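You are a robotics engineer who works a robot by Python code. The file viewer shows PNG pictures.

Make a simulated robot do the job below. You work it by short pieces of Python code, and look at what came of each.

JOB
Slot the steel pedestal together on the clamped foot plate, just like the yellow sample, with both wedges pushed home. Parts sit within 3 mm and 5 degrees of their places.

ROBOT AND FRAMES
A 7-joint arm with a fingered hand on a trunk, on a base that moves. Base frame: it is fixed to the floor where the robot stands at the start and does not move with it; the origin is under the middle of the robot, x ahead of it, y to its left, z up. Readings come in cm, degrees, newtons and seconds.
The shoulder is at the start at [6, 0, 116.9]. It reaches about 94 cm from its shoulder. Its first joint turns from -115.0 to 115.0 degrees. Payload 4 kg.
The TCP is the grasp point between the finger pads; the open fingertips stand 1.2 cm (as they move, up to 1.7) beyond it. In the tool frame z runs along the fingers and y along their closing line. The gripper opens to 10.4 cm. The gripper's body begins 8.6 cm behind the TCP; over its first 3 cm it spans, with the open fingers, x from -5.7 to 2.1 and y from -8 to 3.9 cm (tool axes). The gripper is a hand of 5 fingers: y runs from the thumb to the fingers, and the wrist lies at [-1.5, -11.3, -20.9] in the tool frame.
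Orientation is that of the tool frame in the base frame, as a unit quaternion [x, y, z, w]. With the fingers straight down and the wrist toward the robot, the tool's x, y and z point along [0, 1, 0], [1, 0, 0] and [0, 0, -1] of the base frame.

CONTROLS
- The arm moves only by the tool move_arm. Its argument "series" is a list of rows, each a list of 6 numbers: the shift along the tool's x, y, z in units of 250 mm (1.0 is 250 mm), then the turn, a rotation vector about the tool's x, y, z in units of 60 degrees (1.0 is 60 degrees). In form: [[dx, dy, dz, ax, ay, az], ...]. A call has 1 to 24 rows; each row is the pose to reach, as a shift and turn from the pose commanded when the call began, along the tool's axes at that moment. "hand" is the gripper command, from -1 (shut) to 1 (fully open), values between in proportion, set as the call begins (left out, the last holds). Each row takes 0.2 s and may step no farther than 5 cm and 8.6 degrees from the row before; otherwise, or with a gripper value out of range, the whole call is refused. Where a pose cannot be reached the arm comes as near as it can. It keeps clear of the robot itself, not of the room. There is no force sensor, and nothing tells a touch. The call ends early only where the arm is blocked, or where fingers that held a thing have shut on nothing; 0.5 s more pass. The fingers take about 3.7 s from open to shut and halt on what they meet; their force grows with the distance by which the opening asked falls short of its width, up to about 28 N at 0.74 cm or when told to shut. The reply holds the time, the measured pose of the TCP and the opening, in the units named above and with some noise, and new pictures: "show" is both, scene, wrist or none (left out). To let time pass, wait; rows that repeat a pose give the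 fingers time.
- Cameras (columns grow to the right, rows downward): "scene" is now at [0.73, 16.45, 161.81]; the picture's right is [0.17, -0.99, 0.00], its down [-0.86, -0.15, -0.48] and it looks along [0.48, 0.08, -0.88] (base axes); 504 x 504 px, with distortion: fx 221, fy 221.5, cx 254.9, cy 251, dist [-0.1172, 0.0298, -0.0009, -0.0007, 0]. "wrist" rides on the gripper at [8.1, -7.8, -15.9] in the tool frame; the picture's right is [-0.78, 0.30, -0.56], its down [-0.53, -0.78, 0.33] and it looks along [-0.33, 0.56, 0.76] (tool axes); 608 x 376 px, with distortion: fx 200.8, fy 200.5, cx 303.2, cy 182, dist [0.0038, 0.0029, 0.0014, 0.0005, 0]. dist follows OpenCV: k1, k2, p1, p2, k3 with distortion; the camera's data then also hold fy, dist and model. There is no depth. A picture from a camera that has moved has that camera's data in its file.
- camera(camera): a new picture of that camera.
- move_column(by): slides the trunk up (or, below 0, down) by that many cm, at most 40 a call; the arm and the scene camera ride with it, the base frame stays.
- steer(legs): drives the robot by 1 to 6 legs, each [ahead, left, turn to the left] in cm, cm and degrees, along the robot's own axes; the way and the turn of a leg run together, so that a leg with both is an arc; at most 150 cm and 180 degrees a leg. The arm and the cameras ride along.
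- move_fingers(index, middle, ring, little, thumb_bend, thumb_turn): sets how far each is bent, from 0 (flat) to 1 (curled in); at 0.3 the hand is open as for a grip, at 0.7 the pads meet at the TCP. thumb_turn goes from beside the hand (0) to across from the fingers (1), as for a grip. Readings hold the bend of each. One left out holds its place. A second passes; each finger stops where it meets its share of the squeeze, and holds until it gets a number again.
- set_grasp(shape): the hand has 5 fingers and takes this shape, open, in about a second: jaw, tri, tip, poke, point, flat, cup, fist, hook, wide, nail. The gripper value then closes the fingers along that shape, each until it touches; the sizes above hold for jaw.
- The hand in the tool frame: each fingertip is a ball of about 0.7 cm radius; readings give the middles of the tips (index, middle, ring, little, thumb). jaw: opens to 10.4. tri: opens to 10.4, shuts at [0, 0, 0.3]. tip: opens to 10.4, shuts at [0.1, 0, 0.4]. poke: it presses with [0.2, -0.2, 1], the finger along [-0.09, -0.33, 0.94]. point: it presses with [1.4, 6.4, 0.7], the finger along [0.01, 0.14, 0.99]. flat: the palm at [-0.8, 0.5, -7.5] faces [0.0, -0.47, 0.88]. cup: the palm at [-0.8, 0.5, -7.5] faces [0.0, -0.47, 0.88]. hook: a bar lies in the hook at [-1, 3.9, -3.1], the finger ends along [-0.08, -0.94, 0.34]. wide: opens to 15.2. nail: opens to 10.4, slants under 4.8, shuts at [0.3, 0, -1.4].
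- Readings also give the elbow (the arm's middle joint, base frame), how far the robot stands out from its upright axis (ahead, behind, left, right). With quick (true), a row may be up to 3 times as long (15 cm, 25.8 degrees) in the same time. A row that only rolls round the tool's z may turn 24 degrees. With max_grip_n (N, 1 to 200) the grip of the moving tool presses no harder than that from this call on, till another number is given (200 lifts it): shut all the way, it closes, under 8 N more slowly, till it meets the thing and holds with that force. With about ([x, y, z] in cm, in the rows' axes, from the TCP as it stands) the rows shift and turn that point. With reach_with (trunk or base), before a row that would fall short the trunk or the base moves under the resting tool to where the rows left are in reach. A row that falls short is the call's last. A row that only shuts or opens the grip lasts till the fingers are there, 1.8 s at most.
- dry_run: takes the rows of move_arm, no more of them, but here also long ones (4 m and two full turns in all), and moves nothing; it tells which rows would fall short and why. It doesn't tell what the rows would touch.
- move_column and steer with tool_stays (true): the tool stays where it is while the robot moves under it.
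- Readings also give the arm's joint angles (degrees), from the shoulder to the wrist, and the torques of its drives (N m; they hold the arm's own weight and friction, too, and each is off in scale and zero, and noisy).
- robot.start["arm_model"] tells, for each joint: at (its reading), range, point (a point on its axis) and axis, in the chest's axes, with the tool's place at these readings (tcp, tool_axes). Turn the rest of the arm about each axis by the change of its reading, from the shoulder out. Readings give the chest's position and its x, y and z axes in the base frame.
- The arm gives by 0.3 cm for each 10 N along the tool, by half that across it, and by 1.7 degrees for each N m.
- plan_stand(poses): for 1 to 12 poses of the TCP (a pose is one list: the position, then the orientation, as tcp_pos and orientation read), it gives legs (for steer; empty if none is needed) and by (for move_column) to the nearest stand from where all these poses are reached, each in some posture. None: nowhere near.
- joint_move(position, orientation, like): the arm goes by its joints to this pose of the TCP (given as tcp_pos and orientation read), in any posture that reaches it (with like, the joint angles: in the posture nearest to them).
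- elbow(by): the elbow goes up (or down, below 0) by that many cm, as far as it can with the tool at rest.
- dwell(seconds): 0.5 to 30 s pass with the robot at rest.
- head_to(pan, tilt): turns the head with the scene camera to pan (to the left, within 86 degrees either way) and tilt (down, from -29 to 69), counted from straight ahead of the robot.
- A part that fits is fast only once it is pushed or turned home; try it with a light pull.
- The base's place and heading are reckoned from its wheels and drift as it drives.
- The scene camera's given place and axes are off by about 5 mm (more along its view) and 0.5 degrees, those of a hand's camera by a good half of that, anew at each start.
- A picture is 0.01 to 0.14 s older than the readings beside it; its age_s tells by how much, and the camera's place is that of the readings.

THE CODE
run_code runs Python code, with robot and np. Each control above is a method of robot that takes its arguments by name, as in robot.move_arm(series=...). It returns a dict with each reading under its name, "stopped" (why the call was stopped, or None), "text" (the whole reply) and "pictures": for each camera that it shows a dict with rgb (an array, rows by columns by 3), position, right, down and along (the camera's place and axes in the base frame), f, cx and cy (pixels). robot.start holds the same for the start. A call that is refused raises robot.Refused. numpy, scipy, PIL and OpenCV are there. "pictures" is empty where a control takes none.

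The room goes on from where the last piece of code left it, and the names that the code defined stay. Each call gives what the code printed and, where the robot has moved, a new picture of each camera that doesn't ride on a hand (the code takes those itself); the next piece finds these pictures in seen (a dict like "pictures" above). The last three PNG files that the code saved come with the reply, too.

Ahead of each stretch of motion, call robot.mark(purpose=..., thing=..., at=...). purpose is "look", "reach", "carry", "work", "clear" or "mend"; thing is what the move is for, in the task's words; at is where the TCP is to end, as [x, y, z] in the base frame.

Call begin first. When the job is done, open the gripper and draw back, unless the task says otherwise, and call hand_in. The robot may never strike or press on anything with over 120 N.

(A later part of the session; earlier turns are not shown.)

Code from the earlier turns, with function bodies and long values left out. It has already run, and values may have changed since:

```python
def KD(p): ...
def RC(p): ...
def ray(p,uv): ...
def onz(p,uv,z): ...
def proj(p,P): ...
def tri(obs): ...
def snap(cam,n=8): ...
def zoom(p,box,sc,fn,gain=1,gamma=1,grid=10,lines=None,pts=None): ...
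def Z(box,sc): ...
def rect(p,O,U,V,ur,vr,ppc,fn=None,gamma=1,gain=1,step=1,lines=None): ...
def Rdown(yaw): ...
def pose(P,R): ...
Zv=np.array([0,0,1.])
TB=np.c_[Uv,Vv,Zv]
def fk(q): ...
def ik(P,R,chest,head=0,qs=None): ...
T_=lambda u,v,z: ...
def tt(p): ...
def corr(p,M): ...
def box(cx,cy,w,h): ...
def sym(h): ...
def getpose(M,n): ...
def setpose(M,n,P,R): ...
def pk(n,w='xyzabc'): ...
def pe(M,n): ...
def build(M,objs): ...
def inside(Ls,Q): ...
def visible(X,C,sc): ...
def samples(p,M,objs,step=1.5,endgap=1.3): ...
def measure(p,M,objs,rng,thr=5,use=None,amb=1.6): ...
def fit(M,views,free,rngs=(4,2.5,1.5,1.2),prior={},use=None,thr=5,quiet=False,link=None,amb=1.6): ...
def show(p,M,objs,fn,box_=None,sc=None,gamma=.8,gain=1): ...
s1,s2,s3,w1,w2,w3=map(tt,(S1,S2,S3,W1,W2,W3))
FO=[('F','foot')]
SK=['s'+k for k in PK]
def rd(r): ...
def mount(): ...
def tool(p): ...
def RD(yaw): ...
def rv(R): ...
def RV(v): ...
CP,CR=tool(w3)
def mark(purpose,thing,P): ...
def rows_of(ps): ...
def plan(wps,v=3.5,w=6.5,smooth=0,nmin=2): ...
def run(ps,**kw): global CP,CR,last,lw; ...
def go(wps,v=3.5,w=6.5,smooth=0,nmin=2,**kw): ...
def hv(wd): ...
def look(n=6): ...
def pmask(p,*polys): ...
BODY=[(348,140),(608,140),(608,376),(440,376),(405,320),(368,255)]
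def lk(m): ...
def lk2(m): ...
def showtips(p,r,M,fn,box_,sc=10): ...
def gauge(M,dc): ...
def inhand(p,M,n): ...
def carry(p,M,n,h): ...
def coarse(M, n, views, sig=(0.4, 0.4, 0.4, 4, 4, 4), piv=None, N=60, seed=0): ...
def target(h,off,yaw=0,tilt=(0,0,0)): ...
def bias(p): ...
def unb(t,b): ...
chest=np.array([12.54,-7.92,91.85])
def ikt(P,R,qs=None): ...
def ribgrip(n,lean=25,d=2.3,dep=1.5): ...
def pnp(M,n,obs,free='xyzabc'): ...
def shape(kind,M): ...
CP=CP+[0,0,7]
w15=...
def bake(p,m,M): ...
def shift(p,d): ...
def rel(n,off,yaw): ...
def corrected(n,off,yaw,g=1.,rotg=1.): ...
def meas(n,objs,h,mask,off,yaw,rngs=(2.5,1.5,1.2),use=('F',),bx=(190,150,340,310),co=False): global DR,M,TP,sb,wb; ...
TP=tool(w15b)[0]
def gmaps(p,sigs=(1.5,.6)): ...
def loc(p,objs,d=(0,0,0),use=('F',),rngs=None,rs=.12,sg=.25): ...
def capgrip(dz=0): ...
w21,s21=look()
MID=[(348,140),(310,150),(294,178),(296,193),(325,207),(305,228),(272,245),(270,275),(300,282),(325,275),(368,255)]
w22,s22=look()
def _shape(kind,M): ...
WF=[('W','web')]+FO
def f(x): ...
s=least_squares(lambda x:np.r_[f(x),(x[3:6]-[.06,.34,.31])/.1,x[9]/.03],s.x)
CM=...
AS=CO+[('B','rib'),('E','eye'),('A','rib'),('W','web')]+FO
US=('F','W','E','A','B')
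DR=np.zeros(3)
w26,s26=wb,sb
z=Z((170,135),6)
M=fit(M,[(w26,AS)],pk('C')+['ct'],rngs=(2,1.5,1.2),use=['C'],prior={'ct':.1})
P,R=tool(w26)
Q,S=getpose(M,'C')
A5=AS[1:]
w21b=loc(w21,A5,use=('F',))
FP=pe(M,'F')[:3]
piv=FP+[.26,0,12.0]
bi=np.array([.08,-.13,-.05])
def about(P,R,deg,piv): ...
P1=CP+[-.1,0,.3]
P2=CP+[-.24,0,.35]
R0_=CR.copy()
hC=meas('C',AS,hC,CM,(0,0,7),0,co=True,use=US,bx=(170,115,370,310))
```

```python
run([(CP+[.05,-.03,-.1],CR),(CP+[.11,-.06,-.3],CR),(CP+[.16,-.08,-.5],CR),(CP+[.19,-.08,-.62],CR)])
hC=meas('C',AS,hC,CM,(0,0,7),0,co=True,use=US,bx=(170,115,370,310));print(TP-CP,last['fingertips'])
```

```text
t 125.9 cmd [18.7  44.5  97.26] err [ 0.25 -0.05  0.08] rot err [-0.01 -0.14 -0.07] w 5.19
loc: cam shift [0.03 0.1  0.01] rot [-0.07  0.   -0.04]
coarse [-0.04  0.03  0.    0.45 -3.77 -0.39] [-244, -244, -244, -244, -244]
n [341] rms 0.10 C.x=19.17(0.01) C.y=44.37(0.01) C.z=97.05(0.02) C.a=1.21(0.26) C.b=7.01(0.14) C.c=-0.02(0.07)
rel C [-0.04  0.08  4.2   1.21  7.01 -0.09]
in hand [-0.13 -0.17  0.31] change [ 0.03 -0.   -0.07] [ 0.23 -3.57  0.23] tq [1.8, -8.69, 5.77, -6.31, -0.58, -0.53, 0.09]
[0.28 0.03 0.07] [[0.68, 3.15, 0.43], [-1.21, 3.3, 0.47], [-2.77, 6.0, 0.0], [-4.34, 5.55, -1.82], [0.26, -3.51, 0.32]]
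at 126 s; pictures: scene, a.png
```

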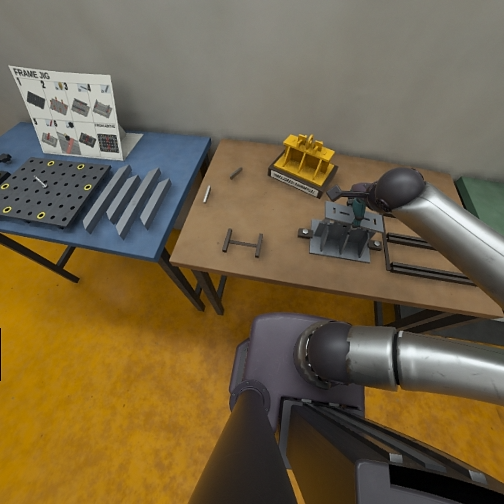

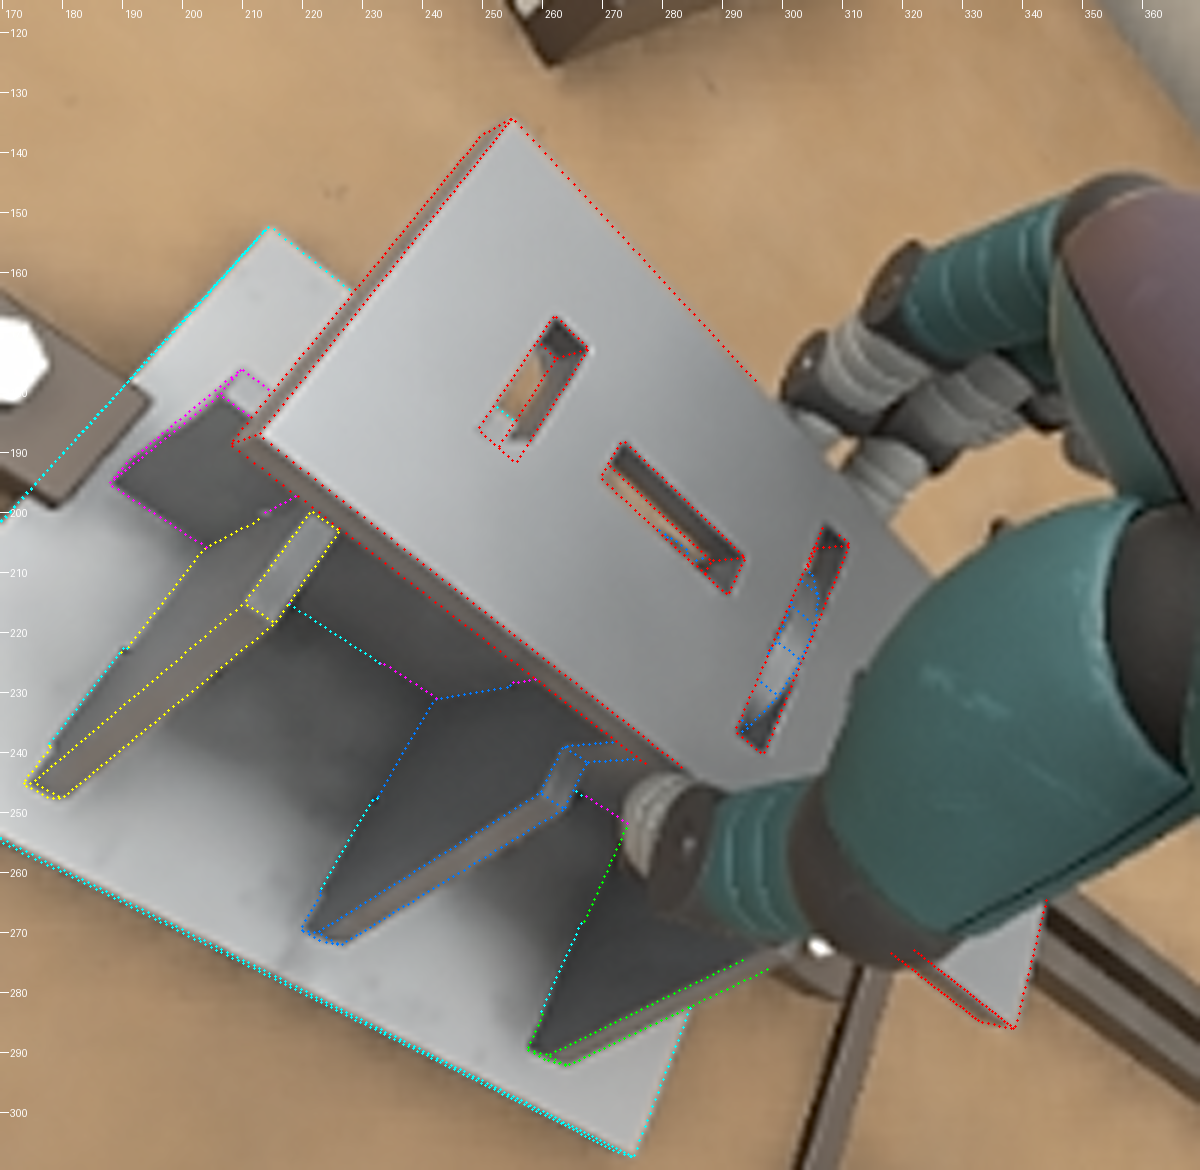

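```python
mark('carry','cap plate',target(hC,(0,0,7))[0])
run([(CP+[.03,-.1,-.03],CR),(CP+[.04,-.11,-.15],CR),(CP+[.04,-.11,-.35],CR),(CP+[.04,-.11,-.6],CR),(CP+[.04,-.11,-.75],CR)])
hC=meas('C',AS,hC,CM,(0,0,7),0,co=True,use=US,bx=(170,115,370,310));print(TP-CP,last['fingertips'])
```

```text
t 127.2 cmd [18.74 44.39 96.51] err [0.17 0.05 0.06] rot err [ 0.11 -0.22 -0.14] w 5.21
loc: cam shift [ 0.04  0.01 -0.04] rot [-0.06  0.01 -0.04]
coarse [ 0.05  0.02 -0.07  0.61 -0.23 -0.17] [-241, -241, -241, -241, -241]
n [330] rms 0.10 C.x=19.16(0.01) C.y=44.26(0.02) C.z=96.21(0.02) C.a=1.47(0.28) C.b=7.01(0.15) C.c=-0.01(0.08)
rel C [-0.04 -0.02  3.36  1.46  7.01 -0.1 ]
in hand [-0.15 -0.18  0.33] change [-0.02 -0.01  0.03] [-0.13  0.06 -0.03] tq [0.62, -9.43, 6.54, -6.62, -0.44, -1.06, 0.2]
[0.21 0.04 0.01] [[0.68, 3.15, 0.43], [-1.21, 3.3, 0.47], [-2.77, 6.0, 0.0], [-4.34, 5.55, -1.82], [0.26, -3.51, 0.32]]
at 127 s; pictures: scene, a.png
```

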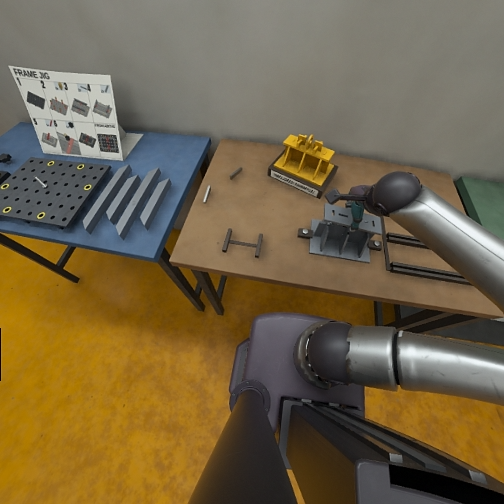

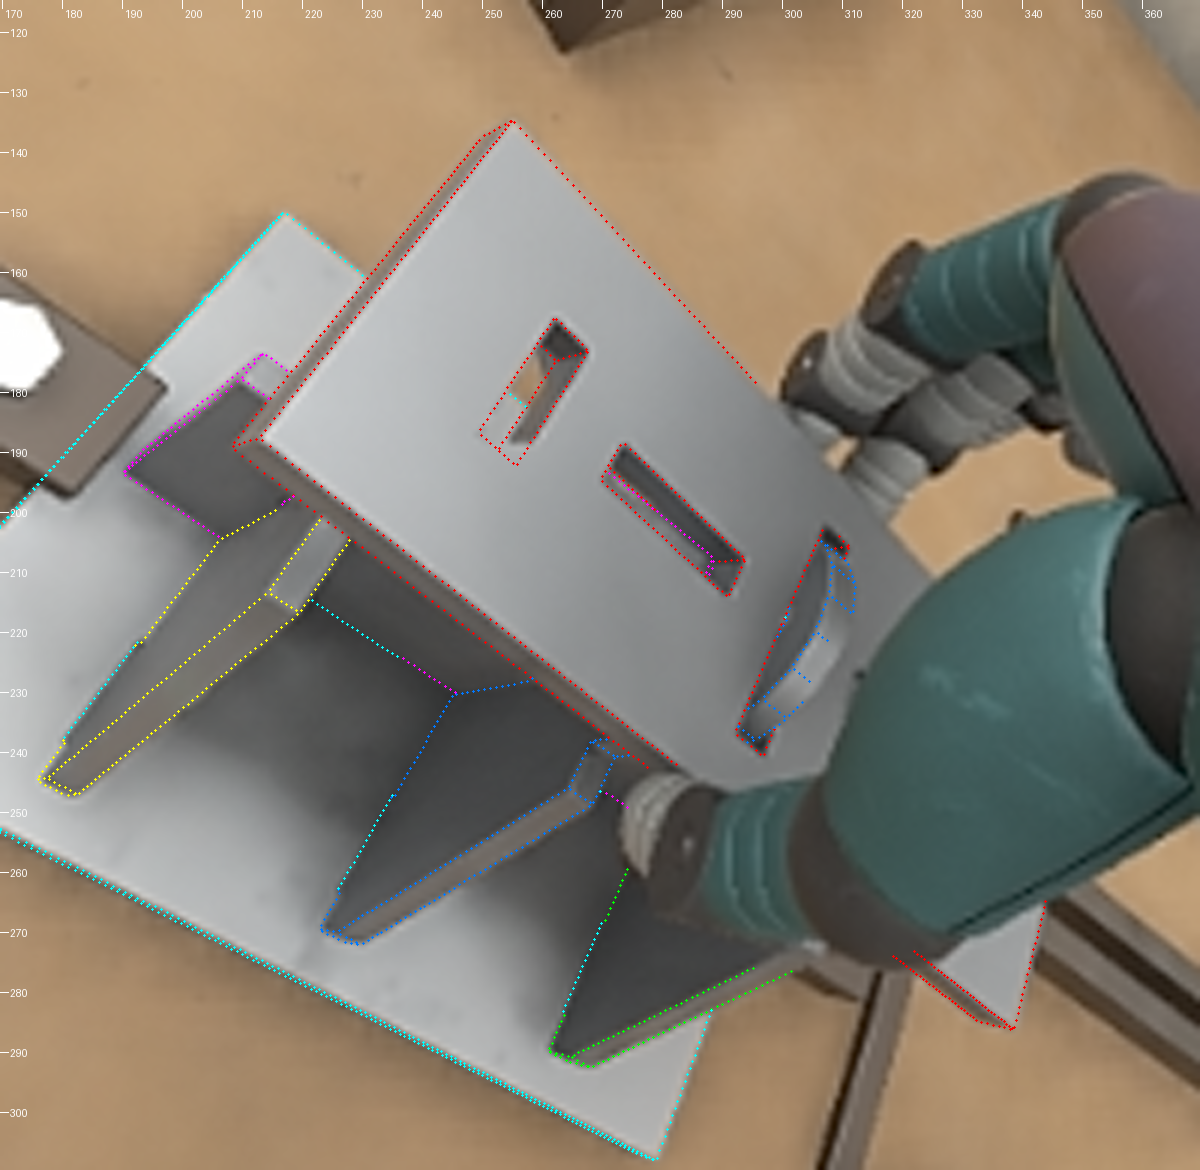

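```python
t=corrected('C',(-.01,-.02,8.5),0,rotg=.55);go([t],v=.4,w=1.5)
hC=meas('C',AS,hC,CM,(0,0,7),0,co=True,use=US,bx=(170,115,370,310));print(TP-CP,last['fingertips'])
```

```text
t 129.0 cmd [18.76 44.4  94.63] err [-0.06 -0.13 -0.02] rot err [0.17 0.31 0.05] w 5.21
loc: cam shift [ 0.2   0.14 -0.09] rot [-0.09 -0.1  -0.14]
coarse [ 0.    0.02 -0.02  0.42  0.96 -0.28] [-217, -217, -217, -217, -217]
n [291] rms 0.10 C.x=19.13(0.01) C.y=44.20(0.02) C.z=94.23(0.02) C.a=0.79(0.28) C.b=4.82(0.15) C.c=-0.08(0.08)
rel C [-0.07 -0.08  1.38  0.8   4.82 -0.11]
in hand [-0.12 -0.16  0.33] change [ 0.03  0.01 -0.  ] [-0.17  1.24  0.15] tq [1.22, -9.39, 6.33, -6.1, -0.46, -0.54, 0.15]
[ 0.18 -0.04 -0.1 ] [[0.73, 3.14, 0.48], [-1.21, 3.3, 0.47], [-2.77, 6.0, 0.0], [-4.34, 5.55, -1.82], [0.26, -3.51, 0.32]]
at 129 s; pictures: scene, a.png
```

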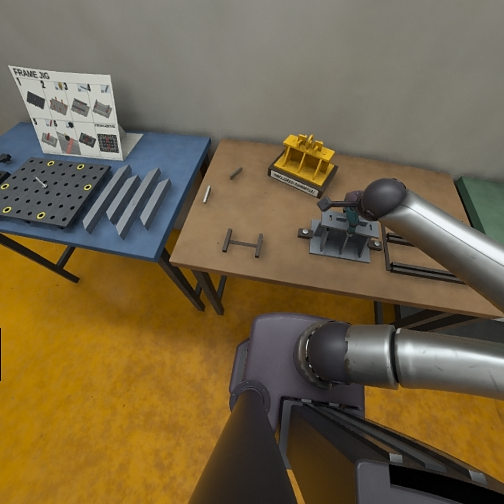

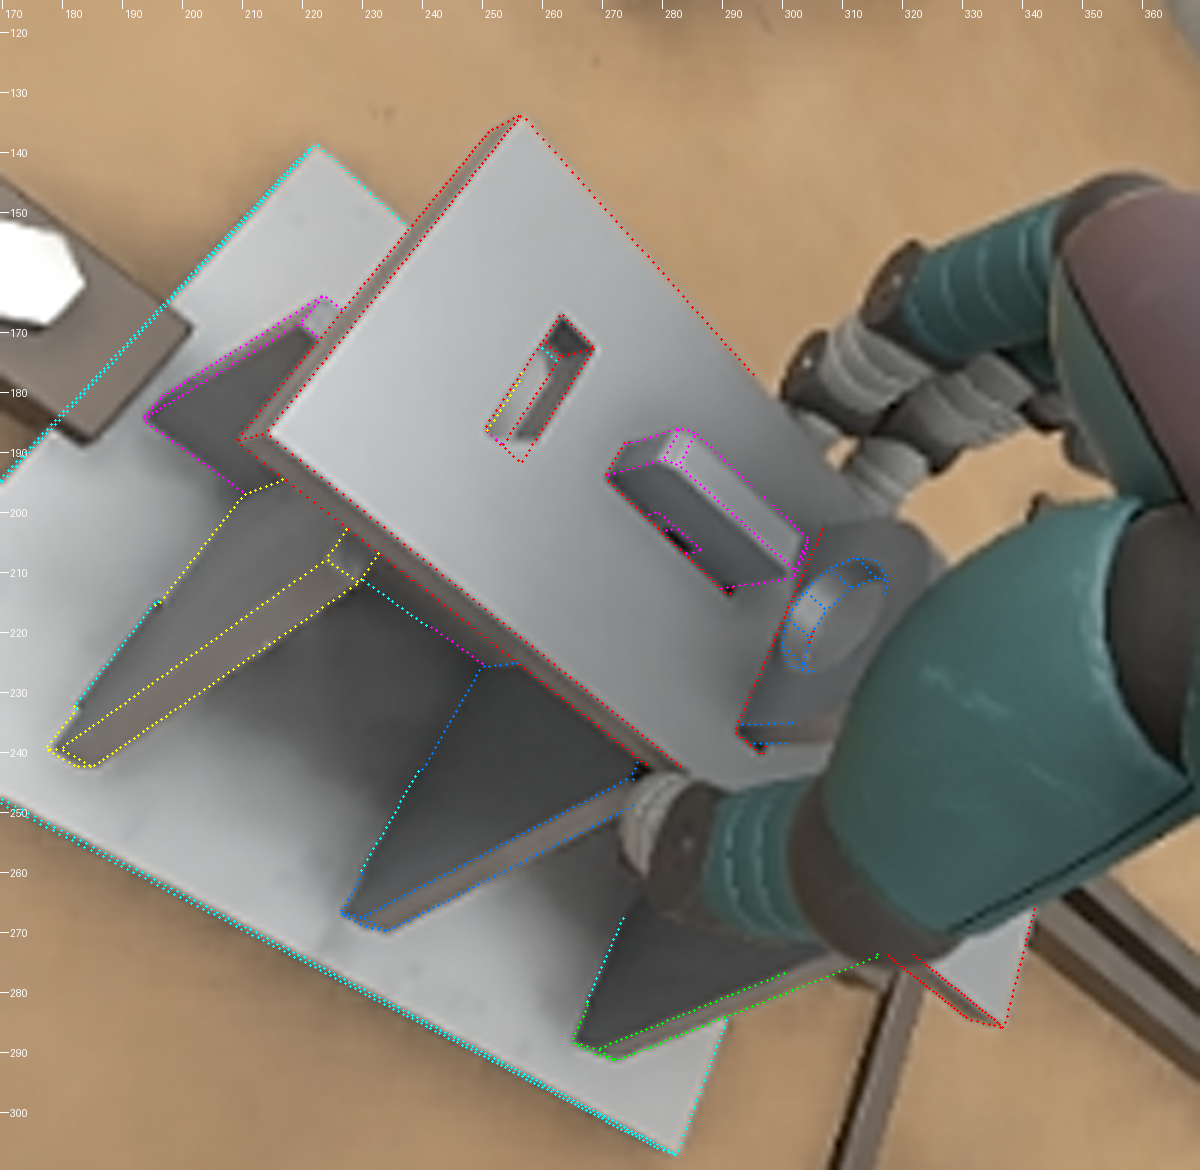

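```python
run([(CP+[.08,.05,0],CR),(CP+[.09,.06,-.12],CR),(CP+[.09,.06,-.35],CR),(CP+[.09,.06,-.55],CR),(CP+[.09,.06,-.7],CR)])
hC=meas('C',AS,hC,CM,(0,0,7),0,co=True,use=US,bx=(170,115,370,310));print(TP-CP,last['fingertips'])
show(sb,M,AS,'b.png',(290,170,400,270))
```

```text
t 130.2 cmd [18.85 44.46 93.93] err [ 0.04 -0.11 -0.15] rot err [0.15 0.15 0.11] w 5.24
loc: cam shift [ 0.07  0.13 -0.03] rot [-0.1   0.04 -0.15]
coarse [-0.01 -0.   -0.05  0.6  -1.7  -0.44] [-214, -214, -214, -214, -214]
n [294] rms 0.10 C.x=19.14(0.01) C.y=44.26(0.02) C.z=93.40(0.02) C.a=0.93(0.29) C.b=3.37(0.15) C.c=-0.31(0.08)
rel C [-0.07 -0.03  0.55  0.94  3.37 -0.34]
in hand [-0.09 -0.17  0.36] change [ 0.03 -0.01  0.03] [-0.01 -1.42  0.33] tq [1.32, -9.59, 6.98, -6.75, -0.74, -0.65, 0.17]
[ 0.12 -0.03 -0.2 ] [[0.73, 3.14, 0.48], [-1.11, 3.18, 0.5], [-2.77, 6.0, 0.0], [-4.34, 5.55, -1.82], [0.28, -3.45, 0.23]]
at 130 s; pictures: scene, a.png, b.png
```

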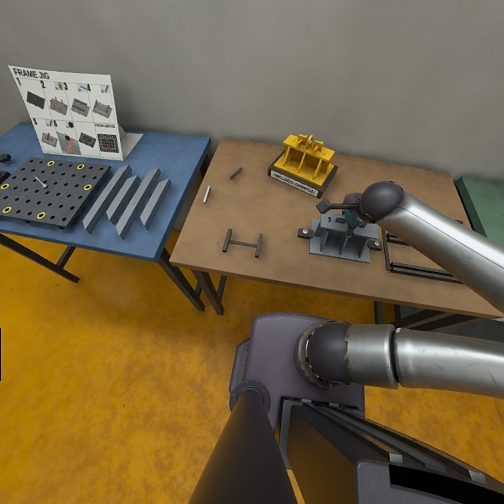

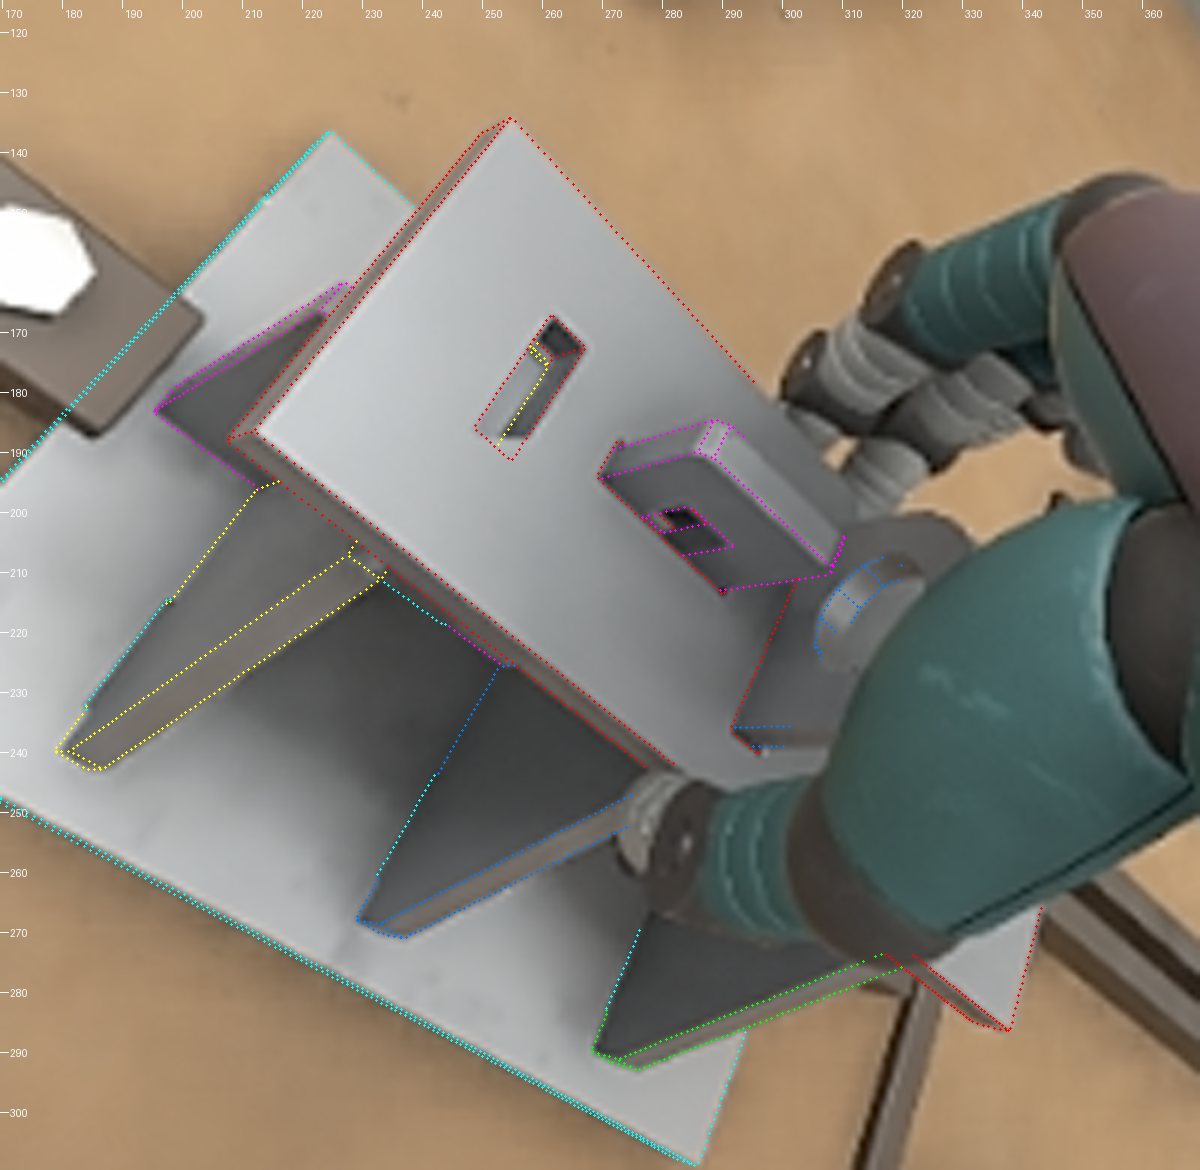

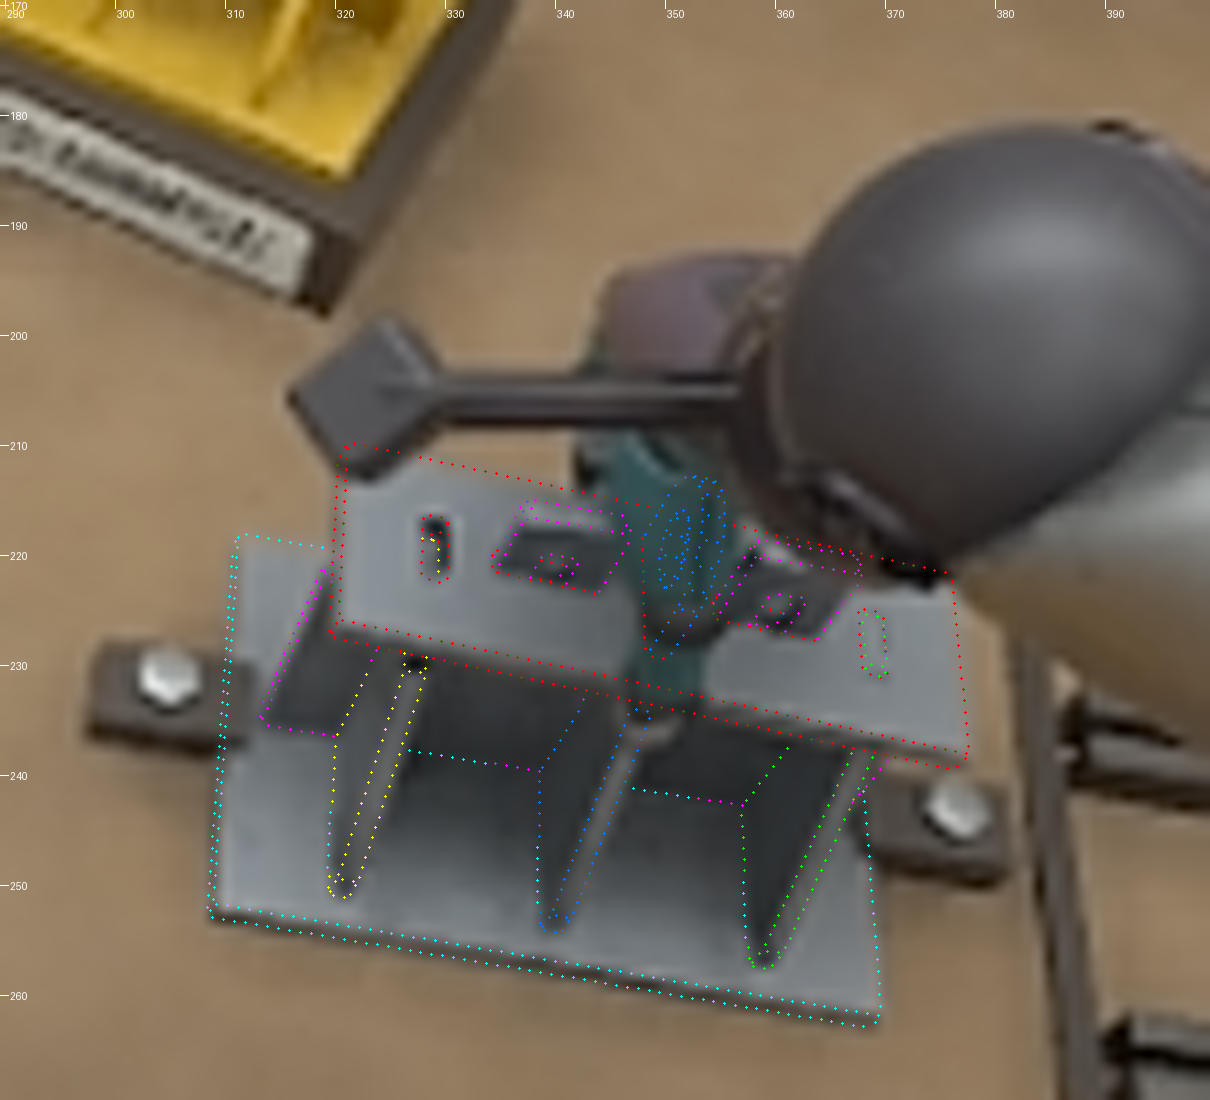

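```python
run([(CP+[.04,0,-.1],CR),(CP+[.05,0,-.25],CR),(CP+[.05,0,-.38],CR)])
hC=meas('C',AS,hC,CM,(0,0,7),0,co=True,use=US,bx=(170,115,370,310));print(TP-CP,last['fingertips'])
e=rel('C',(0,0,7),0)
if e[2]+6*np.tan(np.radians(abs(e[4])))<.8:
    mark('clear','cap plate',CP+[0,0,8])
    r=robot.move_fingers(index=.4,middle=.4,thumb_bend=.4);print(r['fingertips'])
    w,s27=look();pmask(w,BODY,MID,CM);setpose(M,'C',FP+[0,0,7],(0,0,0));w27=loc(w,AS,DR,use=('F','A','E'))
    M=coarse(M,'C',[(w27,AS)],sig=(.05,.05,.2,1,1.5,.5));M=fit(M,[(w27,AS)],pk('C'),rngs=(1.5,1.2),use=['C']);rel('C',(0,0,7),0)
    show(w27,M,AS,'a.png',(170,115,370,310))
```

```text
t 131.1 cmd [18.9  44.46 93.55] err [ 0.09  0.03 -0.13] rot err [0.18 0.16 0.1 ] w 5.25
loc: cam shift [-0.    0.06  0.01] rot [-0.1   0.01 -0.15]
coarse [ 0.01  0.02 -0.05  0.75 -2.3  -0.23] [-213, -213, -213, -213, -213]
n [258] rms 0.09 C.x=19.16(0.01) C.y=44.29(0.02) C.z=93.11(0.02) C.a=0.70(0.31) C.b=1.54(0.17) C.c=-0.39(0.08)
rel C [-0.04  0.01  0.26  0.71  1.54 -0.4 ]
in hand [-0.08 -0.2   0.33] change [ 0.01 -0.03 -0.03] [ 0.39 -1.78  0.02] tq [1.33, -9.61, 6.37, -7.37, -1.07, -0.71, 0.12]
[ 0.11  0.03 -0.13] [[0.73, 3.14, 0.48], [-1.09, 3.09, 0.54], [-2.77, 6.0, 0.0], [-4.34, 5.55, -1.82], [0.3, -3.6, 0.38]]
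rel C [-0.04  0.01  0.26  0.71  1.54 -0.4 ]
[[0.61, 4.64, 0.4], [-1.06, 4.78, 0.52], [-2.77, 6.0, 0.0], [-4.34, 5.55, -1.82], [-0.23, -4.7, 0.28]]
loc: cam shift [0.01 0.05 0.05] rot [-0.01  0.07 -0.08]
coarse [ 0.01  0.05  0.02  0.24 -0.39 -0.21] [-207, -207, -207, -207, -207]
n [219] rms 0.09 C.x=19.18(0.02) C.y=44.33(0.02) C.z=92.89(0.03) C.a=0.23(0.39) C.b=-0.24(0.23) C.c=-0.12(0.11)
rel C [-0.02  0.05  0.04  0.23 -0.24 -0.11]
at 132 s; pictures: scene, a.png
```

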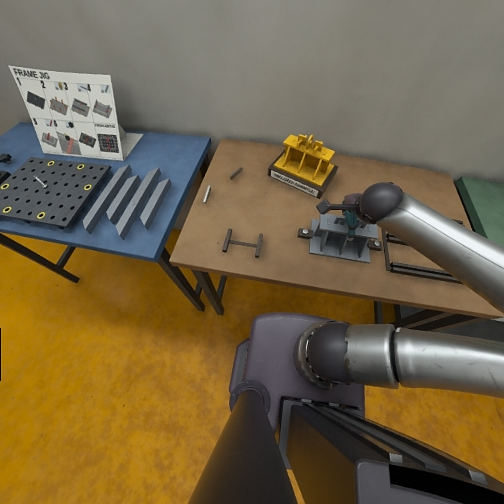

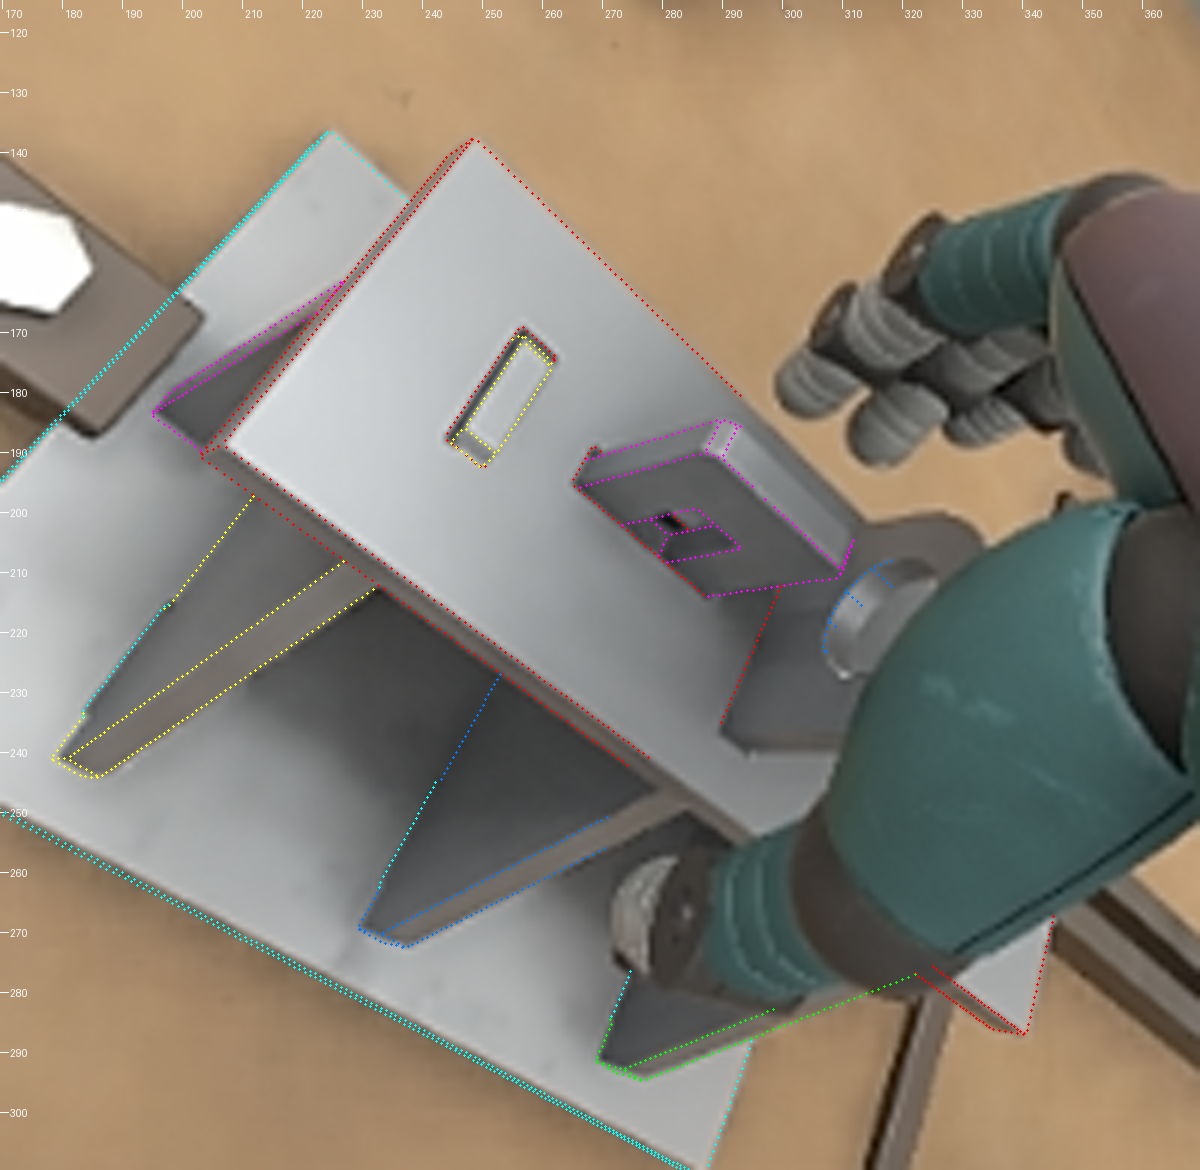

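```python
setpose(M,'C',FP+[0,0,7],(0,0,0));ZT=FP[2]-.8
setpose(M,'C0',(-10.83,37.12,86.70),(0,0,0));C0=[('C0','cap')]
for i,k in enumerate('xyz'): M['K.'+k]+=float(s.x[6+i])
lk(M)
M=fit(M,[(s3,FO+C0),(s1,FO+C0),(s2,FO+C0)],SK,rngs=(2,1.5,1.2),prior={k:(0,.7) for k in SK},amb=.5)
w15c=loc(w15,WF+C0,use=('F','C0'),rs=.3);w1b=loc(w1,FO)
s3c=corr(s3,M);q15=corr(w15c,M);w1c=corr(w1b,M);za=Z((190,140),10);zb=Z((235,90),7);zc=Z((0,10),12)
k1t=tri([(s3c,za(107,478)),(q15,zb(764,154))]);k1h=tri([(s3c,za(163,300)),(q15,zb(943,195))]);print(k1t,k1h)
k2h=tri([(s3c,za(388,205)),(q15,zb(1092,366)),(w1c,zc(168,152))]);k2t=tri([(s3c,za(510,122)),(q15,zb(1236,497)),(w1c,zc(885,235))]);print(k2h,k2t)
M.update(kL=7.,k0=2.1,k1=1.,kt=.8)
for n,h,t in(('K1',k1h[0],k1t[0]),('K2',k2h[0],k2t[0])):
    c_=(h+t)/2;setpose(M,n,(c_[0],c_[1],ZT),(0,0,np.degrees(np.arctan2(*(t-h)[[1,0]]))))
KO=[('K1','wedge'),('K2','wedge')]
M=fit(M,[(s3,KO),(w15c,KO),(s27,KO)],pk('K1','xyzc')+pk('K2','xyzc')+['kL','k0','k1'],rngs=(2.5,1.5,1.2),amb=.5,prior={'K1.z':.2,'K2.z':.2})
show(w15c,M,KO,'a.png');zoom(w22,(0,0,608,376),2,'w.png',grid=50)
# the sample
z=Z((120,20),9);setpose(M,'S',(5,73,88),(0,0,-20))
M=pnp(M,'S',[(w1b,X,z(*u)) for X,u in[((-9.5,-6.5,0),(158,398)),((9.5,-6.5,0),(718,1088)),((9.5,6.5,0),(1137,910)),((-8.5,-2.9,7.8),(361,116)),((-8.5,2.9,7.8),(630,106)),((8.5,-2.9,7.8),(895,808)),((8.5,2.9,7.8),(1108,737))]],'xyzc')
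SP,SR=getpose(M,'S')
rect(w1c,SP+SR@[3.4,0,0],SR[:,1],Zv,(-6,6),(6,13),90,'b.png')
```

```text
n [426, 270, 337] rms 0.17 sx=0.30(0.10) sy=0.06(0.07) sz=-0.44(0.06) sa=0.03(0.05) sb=0.81(0.08) sc=-0.29(0.03)
loc: cam shift [-0.06 -0.05  0.06] rot [ 0.13 -0.09  0.16]
loc: cam shift [-0.06  0.    0.  ] rot [0.   0.   0.02]
(array([-27.47,  50.65,  85.95]), [0.55, 0.66]) (array([-27.51,  57.59,  87.21]), [0.35, 0.46])
(array([-21.53,  64.24,  86.75]), [0.47, 0.51, 0.48]) (array([-18.6 ,  70.48,  85.98]), [0.37, 0.54, 1.06])
n [63, 53, 55] rms 0.13 K1.x=-27.41(0.04) K1.y=54.07(0.09) K1.z=85.31(0.05) K1.c=-89.06(0.88) K2.x=-19.95(0.12) K2.y=67.15(0.29) K2.z=85.05(0.19) K2.c=65.28(1.51) kL=7.08(0.18) k0=1.90(0.08) k1=1.02(0.08)
pnp [  5.12  72.43  89.78   0.     0.   -21.84] [ 0.02 -0.31 -0.1  -0.13 -0.11  0.21 -0.05 -0.05 -0.22  0.27  0.51 -0.09 -0.1   0.16]
at 132 s; pictures: a.png, w.png, b.png
```

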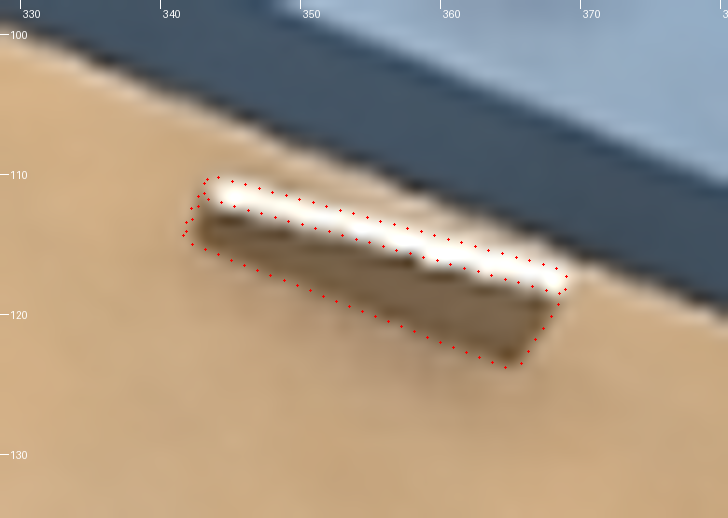

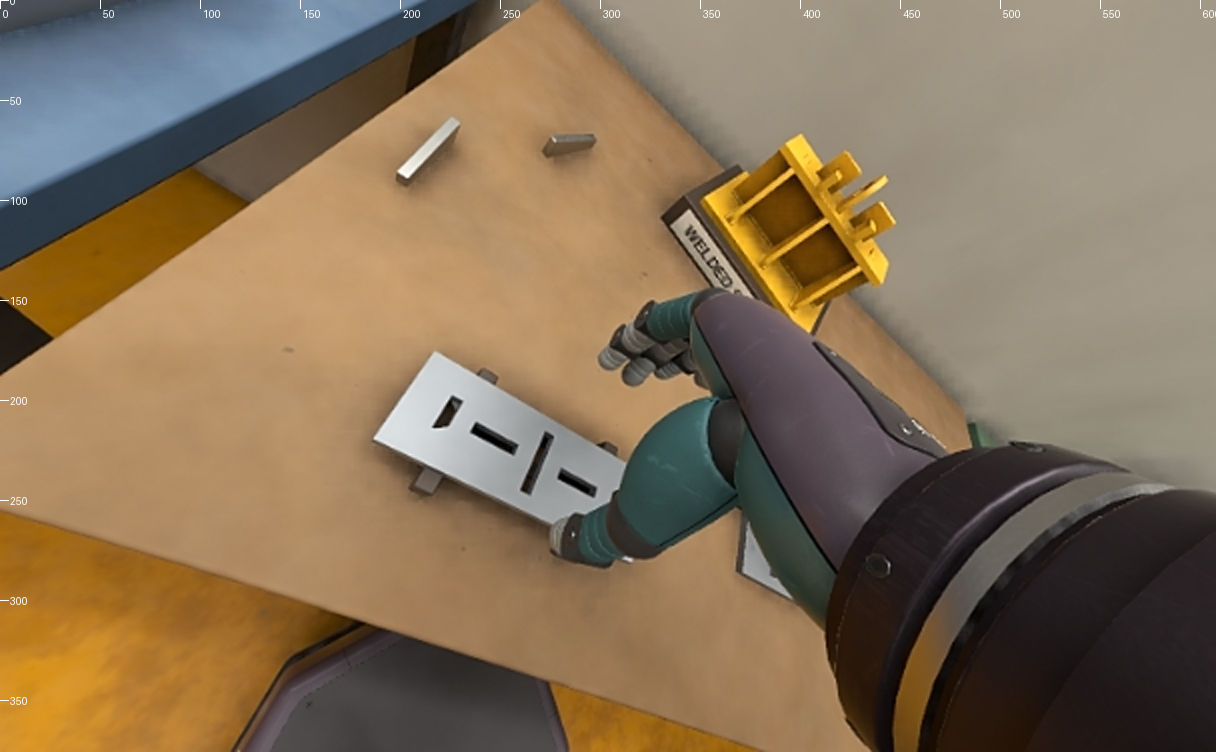

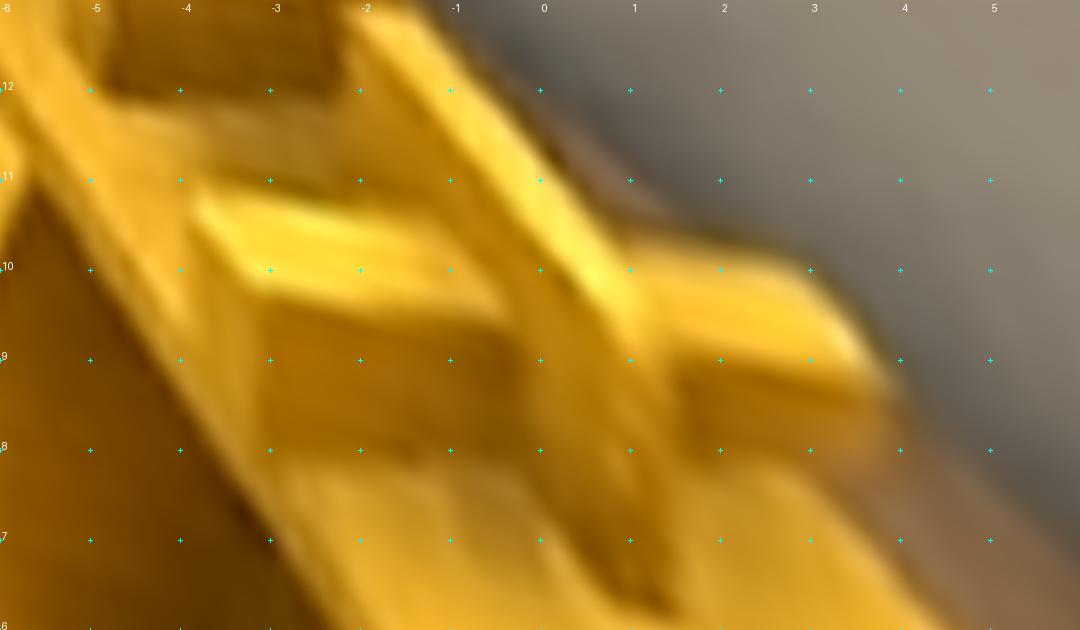

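```python
mark('clear','cap plate',CP+[-1,0,8.5])
go([(CP+[-1,0,8.5],RD(0))],v=3);print(last['joint angles'],last['elbow'])
w,s28=look();pmask(w,BODY,MID);w28=loc(w,AS,DR,use=('F','A','E','W'))
m=fit(M,[(w28,AS)],pk('C'),rngs=(1.5,1.2),use=['C'])
w22b=loc(w22,C0,use=('C0',));M['K1.z']=M['K2.z']=ZT;M.update(kL=7.,k0=1.92,k1=1.)
M=fit(M,[(s3,KO),(w15c,KO),(w22b,KO)],pk('K1','xyc')+pk('K2','xyc'),rngs=(2.5,1.5,1.2),amb=.5)
show(w28,M,AS,'a.png')
def wedgegrip(n,lean=15,dh=1.6,hz=1.02):
    P,R=getpose(M,n);Rt=R@RV([0,0,180])@RV([0,lean,0])@RD(0);return P+R@[-3.5+dh,0,hz]-Rt@[-.2,-.08,.35],Rt
for du in(-15,-22):
    ch0=chest.copy();chest=chest+TB@[du,0,0]
    for n,u in(('K1',3),('K2',-3)):
        P,R=wedgegrip(n);h=(R.T@(getpose(M,n)[0]-P),R.T@getpose(M,n)[1]);print(du,n,P,R[:,0],ikt(P,R),ikt(P+[0,0,10],R),ikt(*target(h,(u,-5,8),90)))
    chest=ch0
```

```text
t 133.6 cmd [ 17.9   44.46 102.05] err [0.2  0.12 0.02] rot err [0.26 0.04 0.  ] w 7.84
[95.8, 53.0, 125.3, 120.8, -66.0, 67.1, 44.6] [35.22, -24.42, 120.02]
loc: cam shift [ 0.04 -0.07 -0.01] rot [-0.02  0.07 -0.04]
n [49] rms 0.09 C.x=19.25(0.02) C.y=44.34(0.05) C.z=92.70(0.07) C.a=-1.05(2.51) C.b=-2.09(0.93) C.c=-0.47(0.26)
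loc: cam shift [ 0.03 -0.05 -0.06] rot [ 0.02  0.02 -0.02]
n [62, 51, 140] rms 0.22 K1.x=-27.53(0.01) K1.y=54.22(0.04) K1.c=-89.44(0.31) K2.x=-19.91(0.03) K2.y=67.39(0.07) K2.c=65.73(0.56)
-15 K1 [-27.63  56.02  86.46] [ 0.01 -0.97  0.26] (array([-14.,  47.,   1.,  71.,  41.,  70., -87.]), np.float64(0.0)) (array([-15.,  40.,   1.,  65.,  39.,  80., -78.]), np.float64(0.0)) (array([ 31.,  -8.,   2., 130., -46.,  37., 100.]), np.float64(0.0))
-15 K2 [-20.58  65.72  86.46] [0.4  0.88 0.26] (array([-31.,  62.,  -2.,  44., -30.,  99., 152.]), np.float64(0.0)) (array([-30.,  58.,  -2.,  35., -32., 110., 145.]), np.float64(0.0)) (array([ 18., -13.,   3., 133., -47.,  46., 111.]), np.float64(0.0))
-22 K1 [-27.63  56.02  86.46] [ 0.01 -0.97  0.26] (array([ -7.,  45.,   1.,  75.,  40.,  73., -93.]), np.float64(0.0)) (array([ -8.,  38.,   1.,  69.,  38.,  83., -84.]), np.float64(0.0)) (array([ 42.,  -2.,   1., 124., -42.,  29.,  87.]), np.float64(0.0))
-22 K2 [-20.58  65.72  86.46] [0.4  0.88 0.26] (array([-25.,  55.,  -2.,  57., -32.,  91., 150.]), np.float64(0.0)) (array([-25.,  50.,  -2.,  49., -33., 101., 143.]), np.float64(0.0)) (array([ 32.,  -8.,   1., 129., -46.,  35.,  98.]), np.float64(0.0))
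at 134 s; pictures: scene, a.png
```

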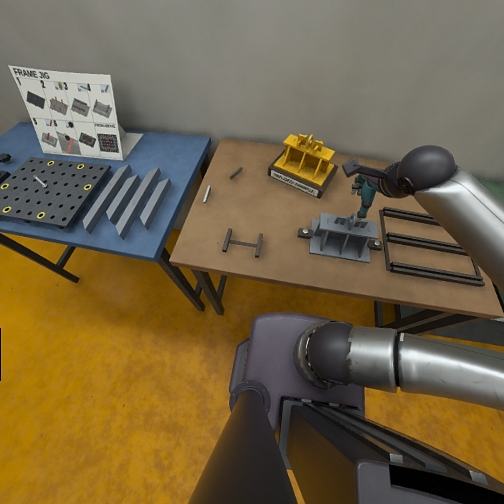

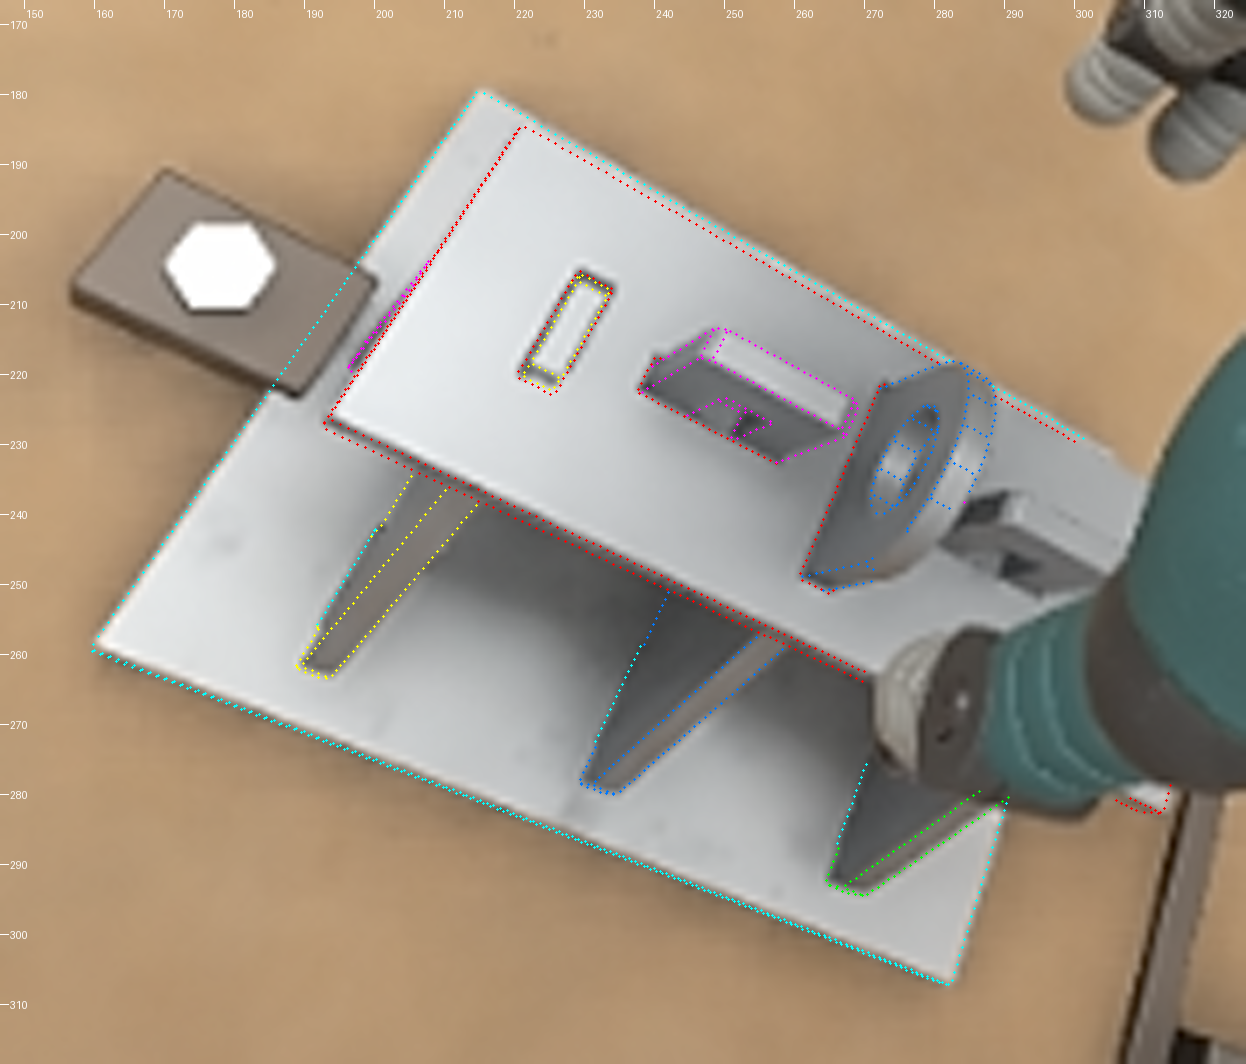

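```python
mark('reach','first wedge',wedgegrip('K1')[0])
od0=last['robot x, y, heading'];bb=bias(w)
r=robot.steer(legs=[[0.3,22,0]]);print(r['text'])
od1=r['robot x, y, heading'];dR=RV([0,0,od1[2]-od0[2]])
CP=TB.T@np.r_[od1[:2],0]+dR@(CP-TB.T@np.r_[od0[:2],0]);CR=dR@CR
w29,s29=look();pmask(w29,BODY,MID);print(bias(w29)[0],rv(bias(w29)[1]));last=r
SO=[('S','foot')]
show(w29,M,KO+SO+AS,'a.png',(0,0,608,376),2);show(s29,M,KO+AS,'b.png',(230,130,480,290))
```

```text
time_s: 135.6
tcp_pos: [28.07, 34.55, 102.05]
orientation: [0.372, 0.928, 0.002, -0.002]
gripper_width: 7.84
shape: fingers
bend: [0.4, 0.39, 0.3, 0.31, 0.41, 0.99]
fingertips: [[0.61, 4.64, 0.4], [-1.06, 4.78, 0.52], [-2.77, 6.0, 0.0], [-4.34, 5.55, -1.82], [-0.23, -4.7, 0.28]]
joint angles: [95.7, 53.0, 125.2, 120.8, -66.0, 67.1, 44.7]
joint torques: [1.28, -9.73, 5.75, -6.23, -0.39, -0.58, 0.01]
elbow: [19.31, -9.66, 120.09]
trunk travel left (down, up): [-56.8, 42.2]
robot x, y, heading: [-3.38, 6.87, 47.2]
stands out: [48.9, 27.6, 27.6, 36.3]
chest position: [-3.3, 6.92, 98.83]
chest axes: [[0.6758, 0.7371, -0.0005], [-0.7371, 0.6758, 0.0002], [0.0005, 0.0002, 1.0]]
head pan, tilt: [9.6, 61.1]
[-0.14  0.09 -0.01] [0.19 0.17 0.25]
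at 136 s; pictures: scene, a.png, b.png
```

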